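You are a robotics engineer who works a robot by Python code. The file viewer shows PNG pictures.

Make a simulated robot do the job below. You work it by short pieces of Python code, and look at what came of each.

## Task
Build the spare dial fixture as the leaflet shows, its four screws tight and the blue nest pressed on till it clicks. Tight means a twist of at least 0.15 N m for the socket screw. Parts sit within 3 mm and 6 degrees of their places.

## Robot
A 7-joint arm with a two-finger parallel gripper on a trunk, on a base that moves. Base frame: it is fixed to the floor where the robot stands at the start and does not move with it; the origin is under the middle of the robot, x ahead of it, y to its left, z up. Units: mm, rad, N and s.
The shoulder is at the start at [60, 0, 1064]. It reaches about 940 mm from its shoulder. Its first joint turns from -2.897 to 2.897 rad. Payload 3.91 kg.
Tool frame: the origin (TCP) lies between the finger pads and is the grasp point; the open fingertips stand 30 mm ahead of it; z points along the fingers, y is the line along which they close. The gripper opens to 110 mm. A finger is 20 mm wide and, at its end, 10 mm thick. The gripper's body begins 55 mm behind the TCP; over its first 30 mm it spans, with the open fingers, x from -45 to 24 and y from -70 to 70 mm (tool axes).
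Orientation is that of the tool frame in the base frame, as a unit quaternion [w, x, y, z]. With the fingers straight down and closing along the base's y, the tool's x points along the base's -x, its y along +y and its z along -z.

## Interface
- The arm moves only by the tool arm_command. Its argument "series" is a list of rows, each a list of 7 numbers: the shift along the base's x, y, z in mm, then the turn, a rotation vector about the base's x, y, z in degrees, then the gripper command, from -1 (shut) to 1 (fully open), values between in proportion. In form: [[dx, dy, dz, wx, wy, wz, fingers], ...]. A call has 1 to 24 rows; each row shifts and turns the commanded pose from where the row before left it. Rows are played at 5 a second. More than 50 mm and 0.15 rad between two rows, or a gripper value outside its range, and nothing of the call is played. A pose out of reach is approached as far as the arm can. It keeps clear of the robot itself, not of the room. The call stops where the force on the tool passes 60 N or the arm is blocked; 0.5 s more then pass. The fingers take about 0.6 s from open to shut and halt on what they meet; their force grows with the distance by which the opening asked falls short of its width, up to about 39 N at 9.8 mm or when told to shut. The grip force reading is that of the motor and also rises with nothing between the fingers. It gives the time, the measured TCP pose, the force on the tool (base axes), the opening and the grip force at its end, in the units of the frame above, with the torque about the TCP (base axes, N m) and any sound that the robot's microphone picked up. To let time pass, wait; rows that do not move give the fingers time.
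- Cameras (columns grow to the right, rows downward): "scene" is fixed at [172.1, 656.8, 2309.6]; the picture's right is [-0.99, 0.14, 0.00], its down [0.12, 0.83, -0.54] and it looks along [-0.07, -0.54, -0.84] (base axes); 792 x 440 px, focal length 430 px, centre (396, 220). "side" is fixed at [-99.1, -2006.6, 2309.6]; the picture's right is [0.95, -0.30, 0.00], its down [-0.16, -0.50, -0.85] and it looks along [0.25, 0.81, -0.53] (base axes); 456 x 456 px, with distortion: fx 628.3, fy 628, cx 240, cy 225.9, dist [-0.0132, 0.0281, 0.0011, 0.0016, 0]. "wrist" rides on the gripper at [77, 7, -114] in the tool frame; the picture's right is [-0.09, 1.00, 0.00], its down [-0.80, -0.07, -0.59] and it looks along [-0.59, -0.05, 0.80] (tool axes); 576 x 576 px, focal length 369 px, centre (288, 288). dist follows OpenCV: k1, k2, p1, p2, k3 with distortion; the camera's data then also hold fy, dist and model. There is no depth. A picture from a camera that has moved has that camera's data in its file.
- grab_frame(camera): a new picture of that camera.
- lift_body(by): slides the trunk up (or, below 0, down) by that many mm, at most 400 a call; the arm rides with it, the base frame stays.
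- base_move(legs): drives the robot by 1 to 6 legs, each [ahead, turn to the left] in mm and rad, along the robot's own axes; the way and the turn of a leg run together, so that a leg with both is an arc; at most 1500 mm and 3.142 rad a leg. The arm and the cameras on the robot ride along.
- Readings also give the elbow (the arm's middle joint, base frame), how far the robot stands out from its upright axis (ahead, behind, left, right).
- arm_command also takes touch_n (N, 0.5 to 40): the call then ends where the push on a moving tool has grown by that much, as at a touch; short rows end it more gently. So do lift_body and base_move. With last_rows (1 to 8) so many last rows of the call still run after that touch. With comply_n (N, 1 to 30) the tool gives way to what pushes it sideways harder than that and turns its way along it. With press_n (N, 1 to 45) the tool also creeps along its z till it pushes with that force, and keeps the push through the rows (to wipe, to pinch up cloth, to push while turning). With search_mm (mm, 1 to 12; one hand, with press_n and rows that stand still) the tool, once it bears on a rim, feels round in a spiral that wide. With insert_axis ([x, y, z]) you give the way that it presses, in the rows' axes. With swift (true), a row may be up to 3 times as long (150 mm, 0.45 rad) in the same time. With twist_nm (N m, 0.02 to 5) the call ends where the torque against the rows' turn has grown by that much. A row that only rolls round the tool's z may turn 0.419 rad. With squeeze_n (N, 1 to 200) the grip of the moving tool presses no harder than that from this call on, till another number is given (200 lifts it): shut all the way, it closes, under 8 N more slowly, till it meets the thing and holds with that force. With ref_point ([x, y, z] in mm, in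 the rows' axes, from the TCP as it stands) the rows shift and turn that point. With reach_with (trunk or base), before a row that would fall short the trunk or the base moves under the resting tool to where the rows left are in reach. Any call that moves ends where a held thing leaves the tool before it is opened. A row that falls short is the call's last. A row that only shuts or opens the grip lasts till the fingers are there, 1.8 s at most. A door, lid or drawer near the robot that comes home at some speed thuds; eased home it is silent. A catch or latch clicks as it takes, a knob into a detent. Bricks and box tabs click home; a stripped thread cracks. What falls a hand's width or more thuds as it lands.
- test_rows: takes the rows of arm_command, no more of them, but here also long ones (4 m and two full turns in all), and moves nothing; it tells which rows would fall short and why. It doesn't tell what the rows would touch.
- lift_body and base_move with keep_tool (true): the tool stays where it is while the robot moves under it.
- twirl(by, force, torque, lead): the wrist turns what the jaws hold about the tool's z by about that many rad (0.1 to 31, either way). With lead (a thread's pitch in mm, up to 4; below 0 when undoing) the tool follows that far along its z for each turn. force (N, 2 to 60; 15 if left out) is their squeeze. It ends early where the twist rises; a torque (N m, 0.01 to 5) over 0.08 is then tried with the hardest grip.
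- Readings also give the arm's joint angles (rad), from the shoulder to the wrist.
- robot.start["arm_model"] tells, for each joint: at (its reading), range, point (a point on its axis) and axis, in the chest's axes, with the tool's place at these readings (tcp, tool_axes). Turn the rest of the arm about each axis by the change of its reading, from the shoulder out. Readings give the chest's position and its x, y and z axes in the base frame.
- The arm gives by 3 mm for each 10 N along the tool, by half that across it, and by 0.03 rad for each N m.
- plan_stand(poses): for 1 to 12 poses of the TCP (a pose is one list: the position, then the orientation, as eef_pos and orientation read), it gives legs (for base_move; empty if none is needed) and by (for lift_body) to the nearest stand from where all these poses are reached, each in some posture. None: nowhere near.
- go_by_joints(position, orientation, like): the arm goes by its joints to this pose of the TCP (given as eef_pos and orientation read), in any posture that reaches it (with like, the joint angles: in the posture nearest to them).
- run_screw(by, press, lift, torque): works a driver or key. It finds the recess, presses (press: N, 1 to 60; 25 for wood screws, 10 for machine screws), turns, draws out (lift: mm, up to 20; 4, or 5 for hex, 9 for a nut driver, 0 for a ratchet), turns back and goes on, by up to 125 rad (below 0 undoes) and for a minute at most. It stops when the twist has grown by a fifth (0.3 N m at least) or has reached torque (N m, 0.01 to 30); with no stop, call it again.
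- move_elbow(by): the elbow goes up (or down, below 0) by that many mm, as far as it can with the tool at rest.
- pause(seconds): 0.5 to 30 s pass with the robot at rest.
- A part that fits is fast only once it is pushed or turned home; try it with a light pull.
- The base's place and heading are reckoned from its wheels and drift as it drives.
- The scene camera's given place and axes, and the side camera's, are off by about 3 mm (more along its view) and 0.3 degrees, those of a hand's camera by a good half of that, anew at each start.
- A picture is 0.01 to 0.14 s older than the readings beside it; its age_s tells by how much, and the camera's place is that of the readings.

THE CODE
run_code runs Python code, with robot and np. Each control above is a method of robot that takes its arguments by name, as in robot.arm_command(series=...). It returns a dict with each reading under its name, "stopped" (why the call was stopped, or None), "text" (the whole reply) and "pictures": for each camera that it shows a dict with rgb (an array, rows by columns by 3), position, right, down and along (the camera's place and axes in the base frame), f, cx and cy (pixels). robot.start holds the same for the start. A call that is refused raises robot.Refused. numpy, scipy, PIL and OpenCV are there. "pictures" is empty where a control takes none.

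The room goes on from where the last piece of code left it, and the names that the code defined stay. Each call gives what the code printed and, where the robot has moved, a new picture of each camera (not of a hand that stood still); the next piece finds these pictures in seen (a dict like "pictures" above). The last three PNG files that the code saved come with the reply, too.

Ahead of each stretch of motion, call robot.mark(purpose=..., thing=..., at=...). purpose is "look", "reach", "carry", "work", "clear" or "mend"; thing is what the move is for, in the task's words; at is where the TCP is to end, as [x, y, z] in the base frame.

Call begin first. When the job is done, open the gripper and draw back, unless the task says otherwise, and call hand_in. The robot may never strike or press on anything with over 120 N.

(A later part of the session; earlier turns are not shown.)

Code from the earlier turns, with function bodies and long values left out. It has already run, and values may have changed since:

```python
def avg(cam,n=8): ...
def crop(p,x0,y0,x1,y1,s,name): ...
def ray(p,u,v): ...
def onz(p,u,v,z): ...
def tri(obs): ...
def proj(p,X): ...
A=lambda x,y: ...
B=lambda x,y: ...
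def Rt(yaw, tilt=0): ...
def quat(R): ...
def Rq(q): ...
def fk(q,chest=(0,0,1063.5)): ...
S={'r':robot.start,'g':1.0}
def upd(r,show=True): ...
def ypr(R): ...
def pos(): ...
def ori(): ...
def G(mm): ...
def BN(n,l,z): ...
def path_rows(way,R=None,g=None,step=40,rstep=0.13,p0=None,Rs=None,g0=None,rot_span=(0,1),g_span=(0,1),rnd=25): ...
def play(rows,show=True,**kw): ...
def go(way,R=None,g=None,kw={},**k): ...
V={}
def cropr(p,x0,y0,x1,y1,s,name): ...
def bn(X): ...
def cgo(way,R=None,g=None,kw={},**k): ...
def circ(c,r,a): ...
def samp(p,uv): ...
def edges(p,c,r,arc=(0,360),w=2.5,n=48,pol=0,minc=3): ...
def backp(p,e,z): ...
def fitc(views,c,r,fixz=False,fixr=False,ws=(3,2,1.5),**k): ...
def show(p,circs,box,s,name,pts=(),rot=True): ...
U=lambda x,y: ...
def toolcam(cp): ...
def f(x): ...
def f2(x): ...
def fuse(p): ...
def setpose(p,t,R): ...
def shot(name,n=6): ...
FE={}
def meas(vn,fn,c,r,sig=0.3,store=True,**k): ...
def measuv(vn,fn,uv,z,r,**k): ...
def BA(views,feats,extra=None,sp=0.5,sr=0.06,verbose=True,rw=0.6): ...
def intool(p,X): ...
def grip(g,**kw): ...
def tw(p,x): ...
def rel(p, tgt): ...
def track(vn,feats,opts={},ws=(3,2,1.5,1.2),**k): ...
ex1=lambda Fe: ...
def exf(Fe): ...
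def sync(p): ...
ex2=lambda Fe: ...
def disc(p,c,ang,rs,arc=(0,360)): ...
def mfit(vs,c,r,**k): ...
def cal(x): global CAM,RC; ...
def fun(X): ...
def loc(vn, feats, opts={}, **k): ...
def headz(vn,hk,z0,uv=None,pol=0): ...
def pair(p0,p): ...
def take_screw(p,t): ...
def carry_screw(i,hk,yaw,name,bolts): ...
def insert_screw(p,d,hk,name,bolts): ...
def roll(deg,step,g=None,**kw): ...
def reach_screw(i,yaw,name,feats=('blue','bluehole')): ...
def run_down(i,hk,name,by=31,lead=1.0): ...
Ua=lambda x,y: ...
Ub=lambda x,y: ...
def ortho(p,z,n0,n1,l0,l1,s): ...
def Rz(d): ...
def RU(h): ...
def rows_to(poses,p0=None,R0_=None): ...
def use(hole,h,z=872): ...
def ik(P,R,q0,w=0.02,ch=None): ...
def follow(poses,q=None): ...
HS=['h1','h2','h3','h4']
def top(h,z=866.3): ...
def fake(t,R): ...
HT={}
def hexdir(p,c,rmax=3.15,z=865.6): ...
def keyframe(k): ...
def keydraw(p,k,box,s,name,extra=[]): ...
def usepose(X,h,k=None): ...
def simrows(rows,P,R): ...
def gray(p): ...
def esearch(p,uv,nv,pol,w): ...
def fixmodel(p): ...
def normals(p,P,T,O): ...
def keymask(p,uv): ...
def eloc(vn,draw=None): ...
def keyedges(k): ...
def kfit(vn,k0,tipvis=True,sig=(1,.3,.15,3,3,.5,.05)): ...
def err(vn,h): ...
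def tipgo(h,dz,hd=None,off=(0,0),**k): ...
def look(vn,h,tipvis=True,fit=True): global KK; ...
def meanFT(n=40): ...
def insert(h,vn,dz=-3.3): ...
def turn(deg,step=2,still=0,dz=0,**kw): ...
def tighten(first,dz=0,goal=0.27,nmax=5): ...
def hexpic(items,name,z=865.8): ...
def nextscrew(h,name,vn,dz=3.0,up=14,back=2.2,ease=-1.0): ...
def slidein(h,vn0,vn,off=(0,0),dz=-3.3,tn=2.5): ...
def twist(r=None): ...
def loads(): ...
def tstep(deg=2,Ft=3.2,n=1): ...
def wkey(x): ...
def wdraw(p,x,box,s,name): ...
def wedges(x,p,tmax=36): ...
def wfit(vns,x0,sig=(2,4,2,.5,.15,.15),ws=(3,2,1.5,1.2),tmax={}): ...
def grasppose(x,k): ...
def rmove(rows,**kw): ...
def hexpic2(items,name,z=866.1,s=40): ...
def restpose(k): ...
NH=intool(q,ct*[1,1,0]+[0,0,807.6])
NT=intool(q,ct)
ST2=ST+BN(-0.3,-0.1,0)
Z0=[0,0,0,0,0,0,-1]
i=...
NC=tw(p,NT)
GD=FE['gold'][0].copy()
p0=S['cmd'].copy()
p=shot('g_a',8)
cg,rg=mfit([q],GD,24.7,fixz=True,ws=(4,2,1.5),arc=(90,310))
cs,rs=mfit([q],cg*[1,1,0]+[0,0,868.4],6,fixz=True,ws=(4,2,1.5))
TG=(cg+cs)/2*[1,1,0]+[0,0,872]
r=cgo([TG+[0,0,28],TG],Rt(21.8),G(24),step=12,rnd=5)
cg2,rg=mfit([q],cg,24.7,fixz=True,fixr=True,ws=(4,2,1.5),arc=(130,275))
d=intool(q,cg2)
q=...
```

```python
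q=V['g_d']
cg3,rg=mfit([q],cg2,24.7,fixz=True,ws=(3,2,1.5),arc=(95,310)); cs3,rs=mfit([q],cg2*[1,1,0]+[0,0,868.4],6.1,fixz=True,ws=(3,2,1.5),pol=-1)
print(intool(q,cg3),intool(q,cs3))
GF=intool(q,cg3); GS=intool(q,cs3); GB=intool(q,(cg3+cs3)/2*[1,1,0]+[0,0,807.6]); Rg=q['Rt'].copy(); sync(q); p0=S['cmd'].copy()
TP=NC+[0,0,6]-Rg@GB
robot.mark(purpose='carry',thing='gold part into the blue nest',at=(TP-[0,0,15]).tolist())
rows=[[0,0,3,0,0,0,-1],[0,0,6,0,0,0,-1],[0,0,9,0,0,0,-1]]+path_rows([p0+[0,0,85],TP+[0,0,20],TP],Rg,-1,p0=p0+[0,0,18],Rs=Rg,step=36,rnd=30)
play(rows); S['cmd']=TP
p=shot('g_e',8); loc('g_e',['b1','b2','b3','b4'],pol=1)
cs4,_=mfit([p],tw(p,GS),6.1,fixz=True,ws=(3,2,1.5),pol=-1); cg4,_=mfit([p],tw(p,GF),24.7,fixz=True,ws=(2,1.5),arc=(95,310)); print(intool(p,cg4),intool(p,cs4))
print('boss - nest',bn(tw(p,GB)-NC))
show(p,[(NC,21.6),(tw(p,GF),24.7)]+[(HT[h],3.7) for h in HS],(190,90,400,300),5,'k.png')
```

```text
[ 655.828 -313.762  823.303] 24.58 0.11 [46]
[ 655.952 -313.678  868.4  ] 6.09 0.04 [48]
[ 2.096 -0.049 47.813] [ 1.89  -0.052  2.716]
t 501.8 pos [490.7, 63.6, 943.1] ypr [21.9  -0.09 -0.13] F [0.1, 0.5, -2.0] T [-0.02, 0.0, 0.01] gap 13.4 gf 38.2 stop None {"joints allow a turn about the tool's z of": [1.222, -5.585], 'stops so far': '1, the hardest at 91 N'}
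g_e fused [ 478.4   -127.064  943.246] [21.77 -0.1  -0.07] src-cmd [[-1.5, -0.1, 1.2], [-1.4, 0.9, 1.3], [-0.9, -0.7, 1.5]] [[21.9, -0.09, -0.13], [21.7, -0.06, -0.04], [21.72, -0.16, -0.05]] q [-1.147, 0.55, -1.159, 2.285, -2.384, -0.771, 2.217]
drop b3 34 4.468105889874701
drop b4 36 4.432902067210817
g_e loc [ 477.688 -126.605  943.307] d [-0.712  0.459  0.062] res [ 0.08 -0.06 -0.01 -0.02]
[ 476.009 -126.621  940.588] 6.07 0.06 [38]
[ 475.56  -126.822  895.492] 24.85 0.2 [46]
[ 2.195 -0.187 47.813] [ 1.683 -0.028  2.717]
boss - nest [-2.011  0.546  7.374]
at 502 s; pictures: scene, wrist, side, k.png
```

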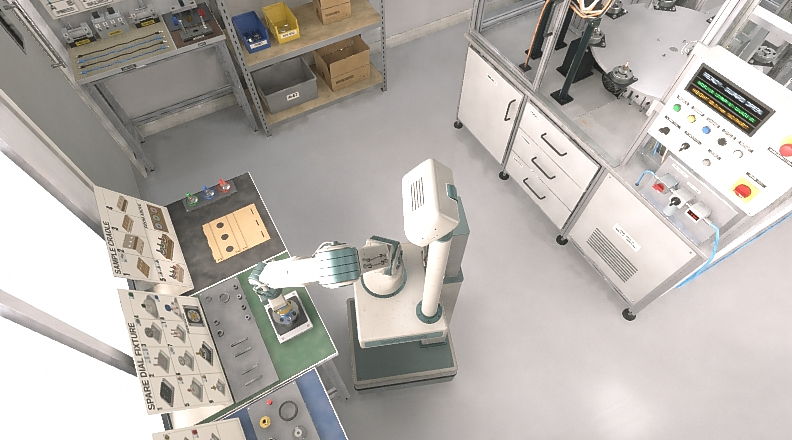

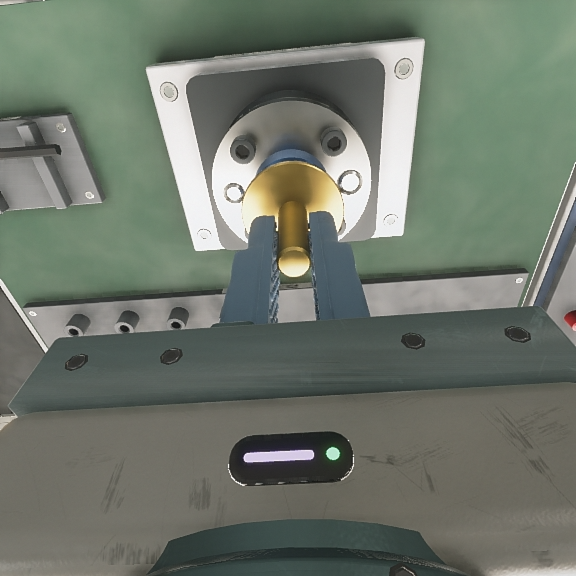

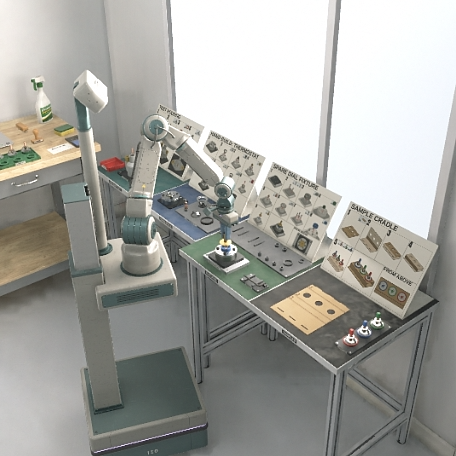

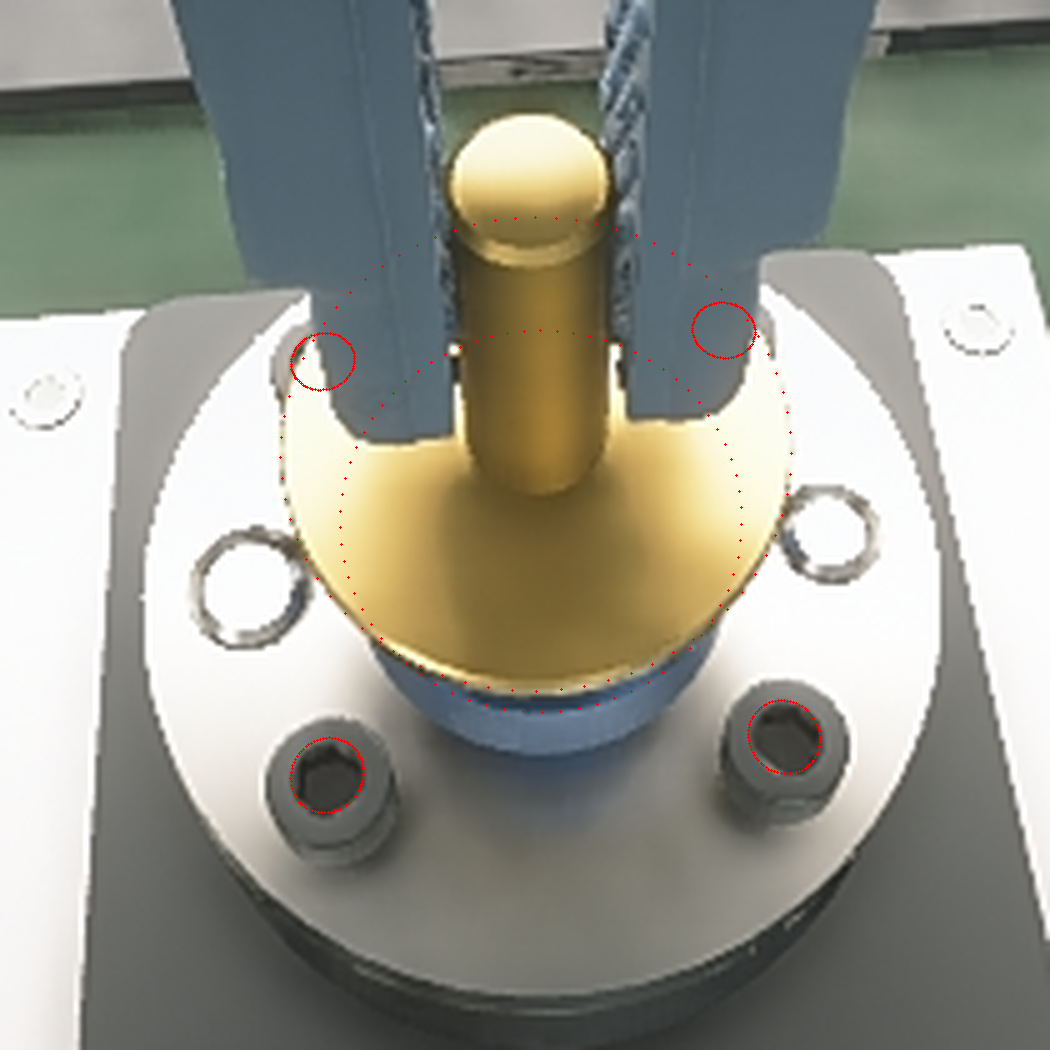

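```python
GB=GB+[0.15,-0.05,0]; sync(V['g_e'])
cgo([NC+[0,0,2.2]-Rg@GB],Rg,-1,step=4)
p=shot('g_f',8); loc('g_f',['b1','b2'],pol=1); d=tw(p,GB)-NC; print('boss - nest',bn(d))
if np.linalg.norm(d[:2])<1.3:
    r=play([[float(-d[0]*.7),float(-d[1]*.7),-1.2,0,0,0,-1]]+[[0,0,-1.5,0,0,0,-1]]*2+[[0,0,-2,0,0,0,-1]]*5,touch_n=3.5); S['cmd']=pos()
    p=shot('g_g',8); loc('g_g',['b1','b2'],pol=1); d=tw(p,GB)-NC; print('boss - nest',bn(d))
show(p,[(tw(p,GF),24.7)]+[(HT[h],3.7) for h in HS],(190,90,400,300),5,'k.png')
```

```text
t 502.6 pos [493.3, 63.5, 937.0] ypr [21.9   0.02 -0.11] F [0.9, 0.0, -0.9] T [0.01, 0.0, -0.04] gap 13.4 gf 39.2 stop None {"joints allow a turn about the tool's z of": [1.222, -5.585], 'stops so far': '1, the hardest at 91 N'}
   read-cmd [ 1.132 -0.863 -1.134] bn [ 480.545 -128.27   937.   ]
g_f fused [ 480.268 -127.378  937.45 ] [21.83 -0.02 -0.1 ] src-cmd [[0.7, -1.2, -1.1], [1.4, -0.4, -0.5], [-0.8, 0.6, -0.4]] [[21.9, 0.02, -0.11], [21.8, -0.08, -0.09], [21.8, 0.02, -0.09]] q [-1.124, 0.565, -1.136, 2.279, -2.365, -0.764, 2.201]
g_f loc [ 480.412 -127.429  937.562] d [ 0.145 -0.051  0.112] res [ 0.04  0.13 -0.05 -0.09]
boss - nest [ 0.492 -0.371  1.631]
t 504.6 pos [492.1, 63.3, 927.1] ypr [21.9  -0.11 -0.02] F [1.0, 0.1, -1.9] T [0.04, 0.01, 0.0] gap 13.4 gf 39.1 stop stopped in row 8: the force on the tool changed by as much as was asked; the commanded pose now lies on the row's line, as far along as the tool got {"joints allow a turn about the tool's z of": [1.222, -5.585], 'stops so far': '1, the hardest at 91 N', 'stopped in row 8': "the force on the tool changed by as much as was asked; the commanded pose now lies on the row's line, as far along as the tool got"}
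g_g fused [ 479.299 -127.491  926.665] [21.86 -0.11 -0.02] src-cmd [[0.0, 0.0, 0.0], [0.7, 1.0, -0.3], [-0.9, 0.6, -1.0]] [[21.9, -0.11, -0.02], [21.81, -0.13, -0.03], [21.87, -0.1, -0.01]] q [-1.087, 0.571, -1.087, 2.29, -2.342, -0.731, 2.183]
g_g loc [ 479.154 -127.603  926.831] d [-0.145 -0.112  0.166] res [ 0.06  0.17 -0.09 -0.17]
boss - nest [-0.667 -0.459 -9.103]
at 505 s; pictures: scene, wrist, side, k.png
```

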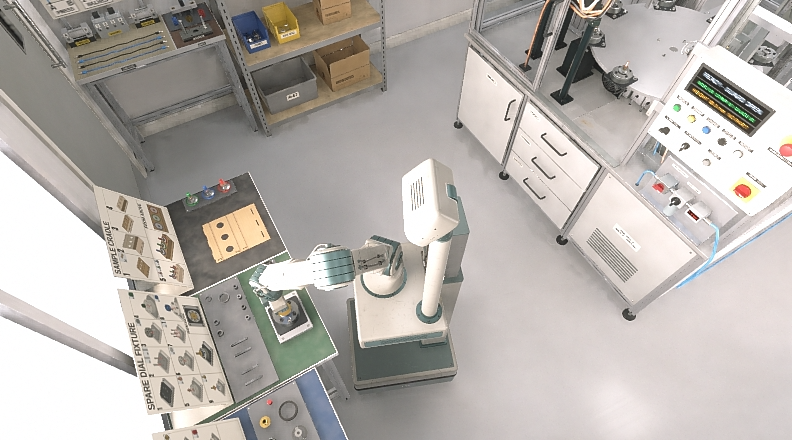

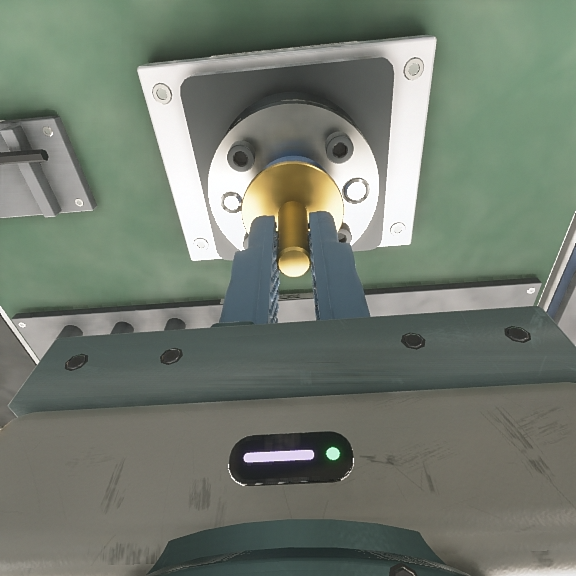

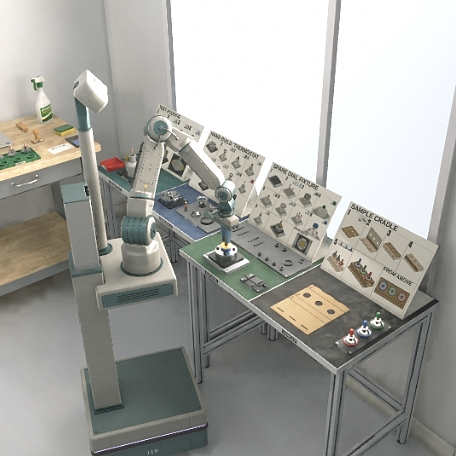

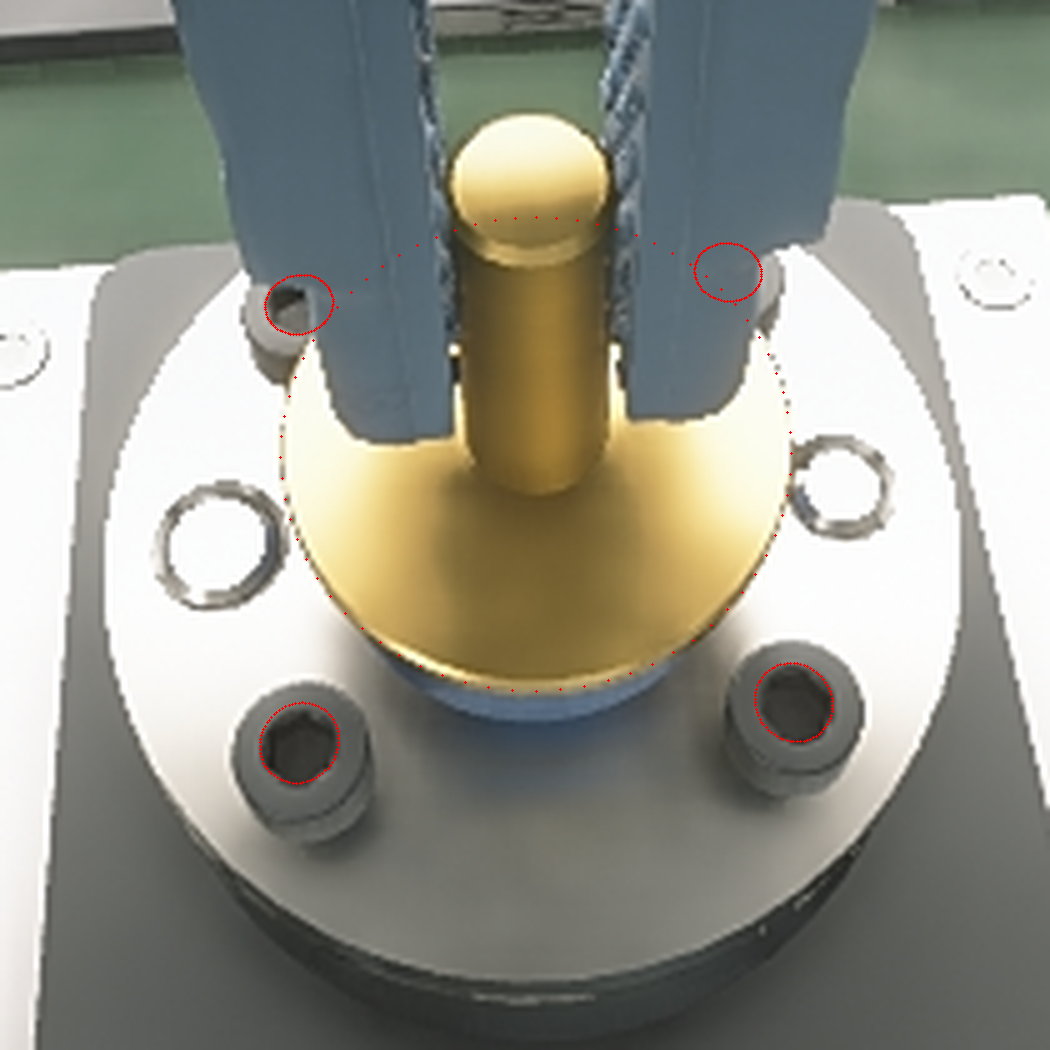

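```python
sync(V['g_g']); p0=S['cmd'].copy(); END=p0+BN(15,0,105)
robot.mark(purpose='clear',thing='gold part in the finished dial fixture',at=END.tolist())
s=BN(0.4,0.3,0)
play([[float(s[0]),float(s[1]),-0.5,0,0,0,-1],[0,0,0,0,0,0,G(28)]])
p=shot('g_h',8); loc('g_h',['b1','b2'],pol=1)
cgo([p0+[0,0,60],END],None,G(45),step=26,rnd=20)
q=shot('end',10); loc('end',['b1','b2'],pol=1)
cf,_=mfit([q],NC*[1,1,0]+[0,0,879.1],24.7,fixz=True,ws=(3,2,1.5))
ctop,_=mfit([p,q],NC*[1,1,0]+[0,0,924.2],6.1,ws=(3,2,1.5),pol=-1)
print('flange off',bn(cf-NC),'stem top off',bn(ctop-NC))
cropr(q,190,20,400,230,5,'k.png')
crop(avg('side',8),190,200,320,310,8,'side.png');
```

```text
t 505.4 pos [492.2, 63.6, 926.7] ypr [21.9  -0.09 -0.13] F [0.5, 0.7, -0.1] T [0.02, 0.0, -0.02] gap 28.1 gf 0.2 stop None {"joints allow a turn about the tool's z of": [1.222, -5.585], 'stops so far': '1, the hardest at 91 N'}
g_h fused [ 479.454 -127.308  926.271] [21.83 -0.11 -0.05] src-cmd [[0.4, -0.2, -0.1], [0.9, 0.7, -0.5], [-0.4, 0.4, -1.1]] [[21.9, -0.09, -0.13], [21.71, -0.13, 0.0], [21.87, -0.1, -0.01]] q [-1.086, 0.572, -1.086, 2.29, -2.34, -0.731, 2.183]
g_h loc [ 479.348 -127.408  926.49 ] d [-0.107 -0.1    0.22 ] res [ 0.07  0.13 -0.1  -0.13]
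t 507.1 pos [506.3, 70.5, 1031.0] ypr [21.9  -0.2  -0.16] F [-0.9, 0.3, -0.5] T [-0.02, -0.01, 0.03] gap 43.5 gf 0.1 stop None {"joints allow a turn about the tool's z of": [1.222, -5.585], 'stops so far': '1, the hardest at 91 N'}
   read-cmd [ 0.661  1.223 -0.831] bn [ 495.229 -126.722 1031.   ]
end fused [ 494.862 -126.698 1031.196] [21.8  -0.19 -0.13] src-cmd [[1.1, 0.9, -0.8], [0.5, 0.6, -0.9], [0.5, 1.2, -0.2]] [[21.9, -0.2, -0.16], [21.74, -0.19, -0.13], [21.75, -0.17, -0.1]] q [-1.353, 0.494, -1.431, 2.145, -2.552, -1.004, 2.36]
end loc [ 494.388 -126.915 1031.054] d [-0.474 -0.217 -0.142] res [-0.1   0.04  0.04 -0.16]
[ 477.558 -127.779  879.1  ] 25.11 0.22 [48]
[ 477.598 -127.617  923.712] 6.07 0.12 [45, 43]
flange off [-0.169 -0.604  6.686] stem top off [-0.129 -0.443 51.298]
at 507 s; pictures: scene, wrist, side, k.png, side.png
```

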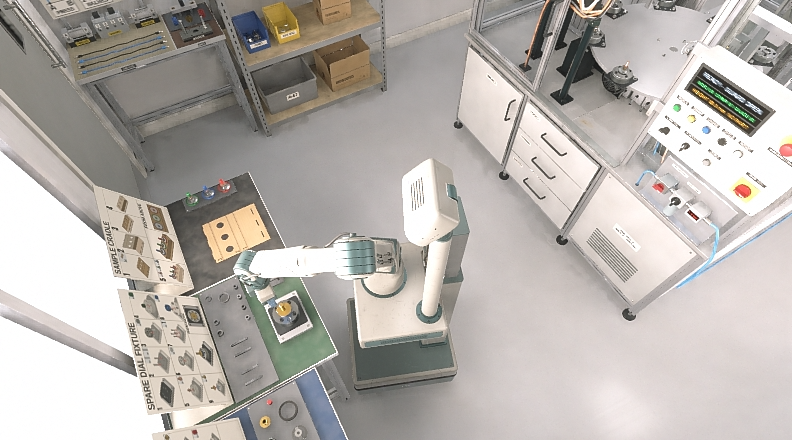

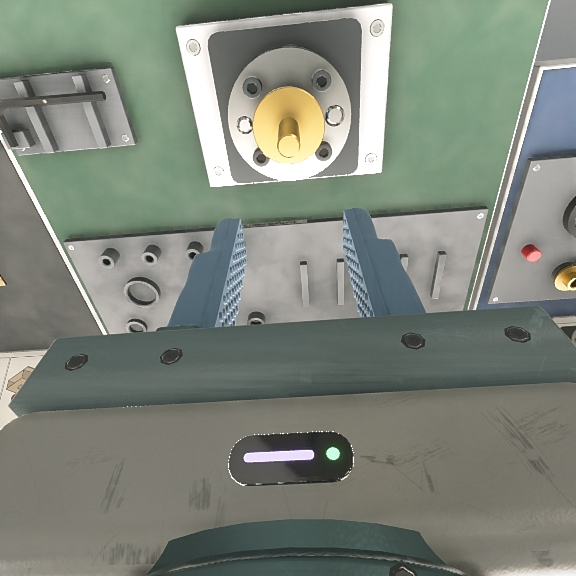

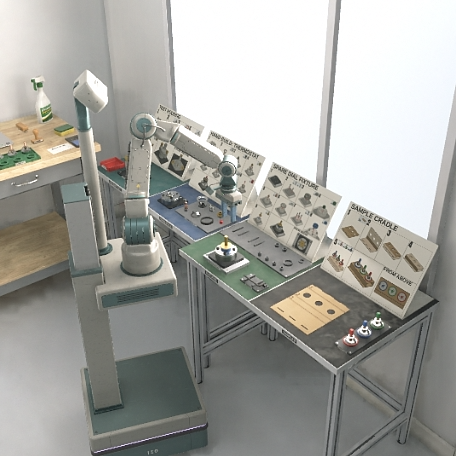

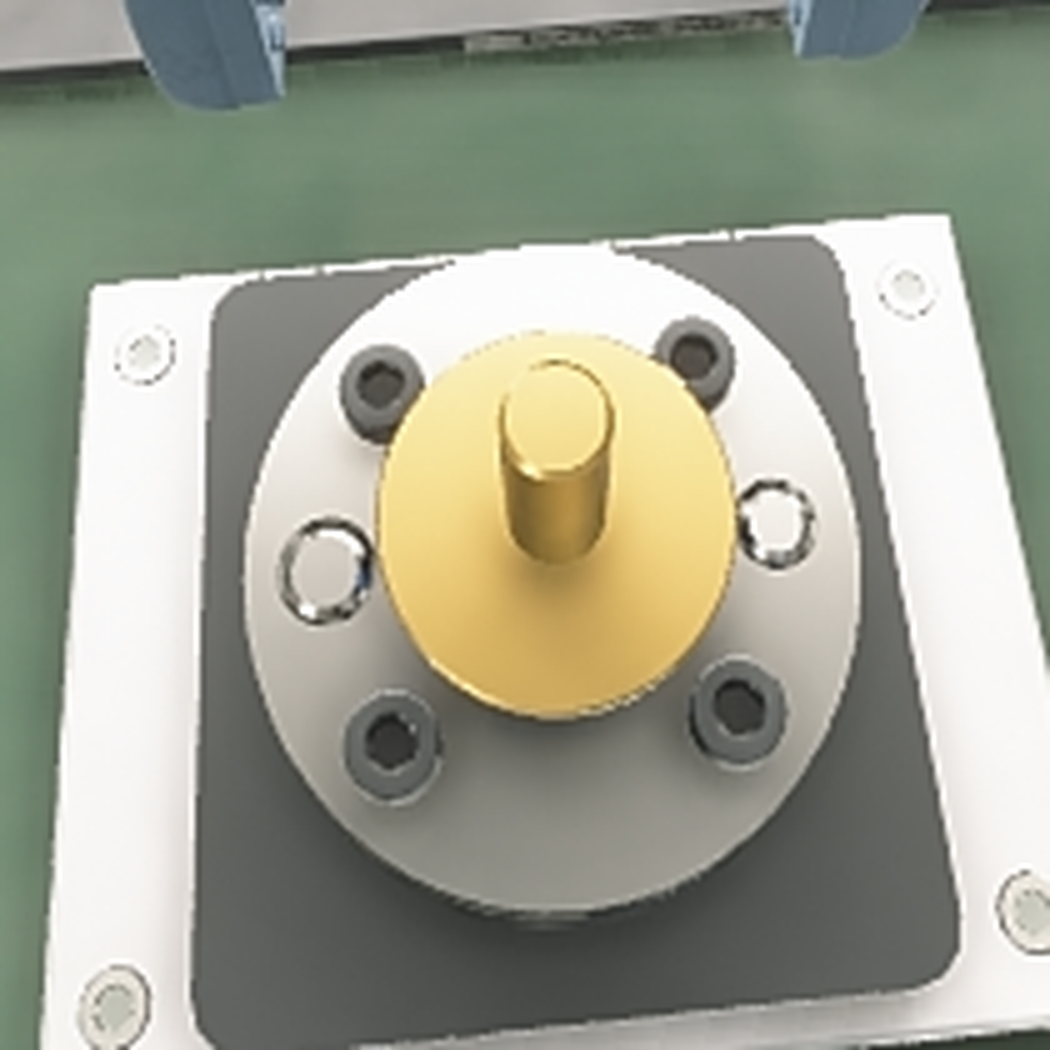

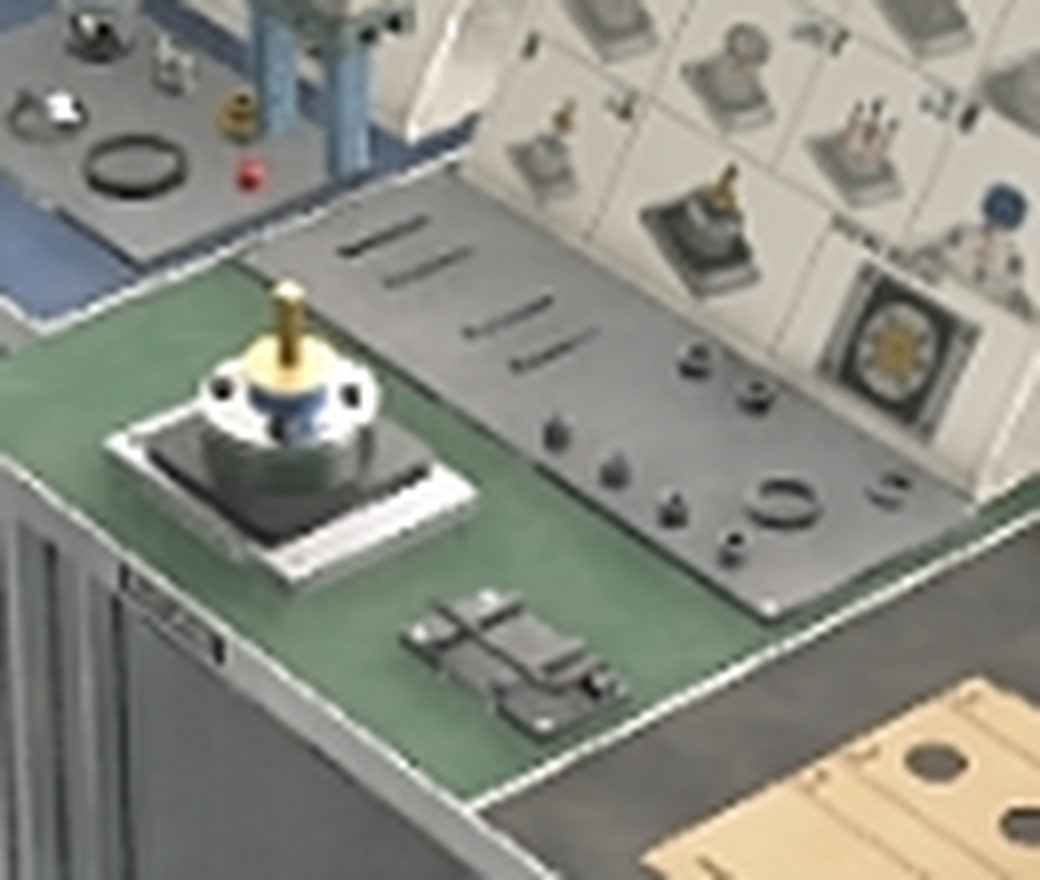

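Request:
hand_in()

```text
Handed in.
```

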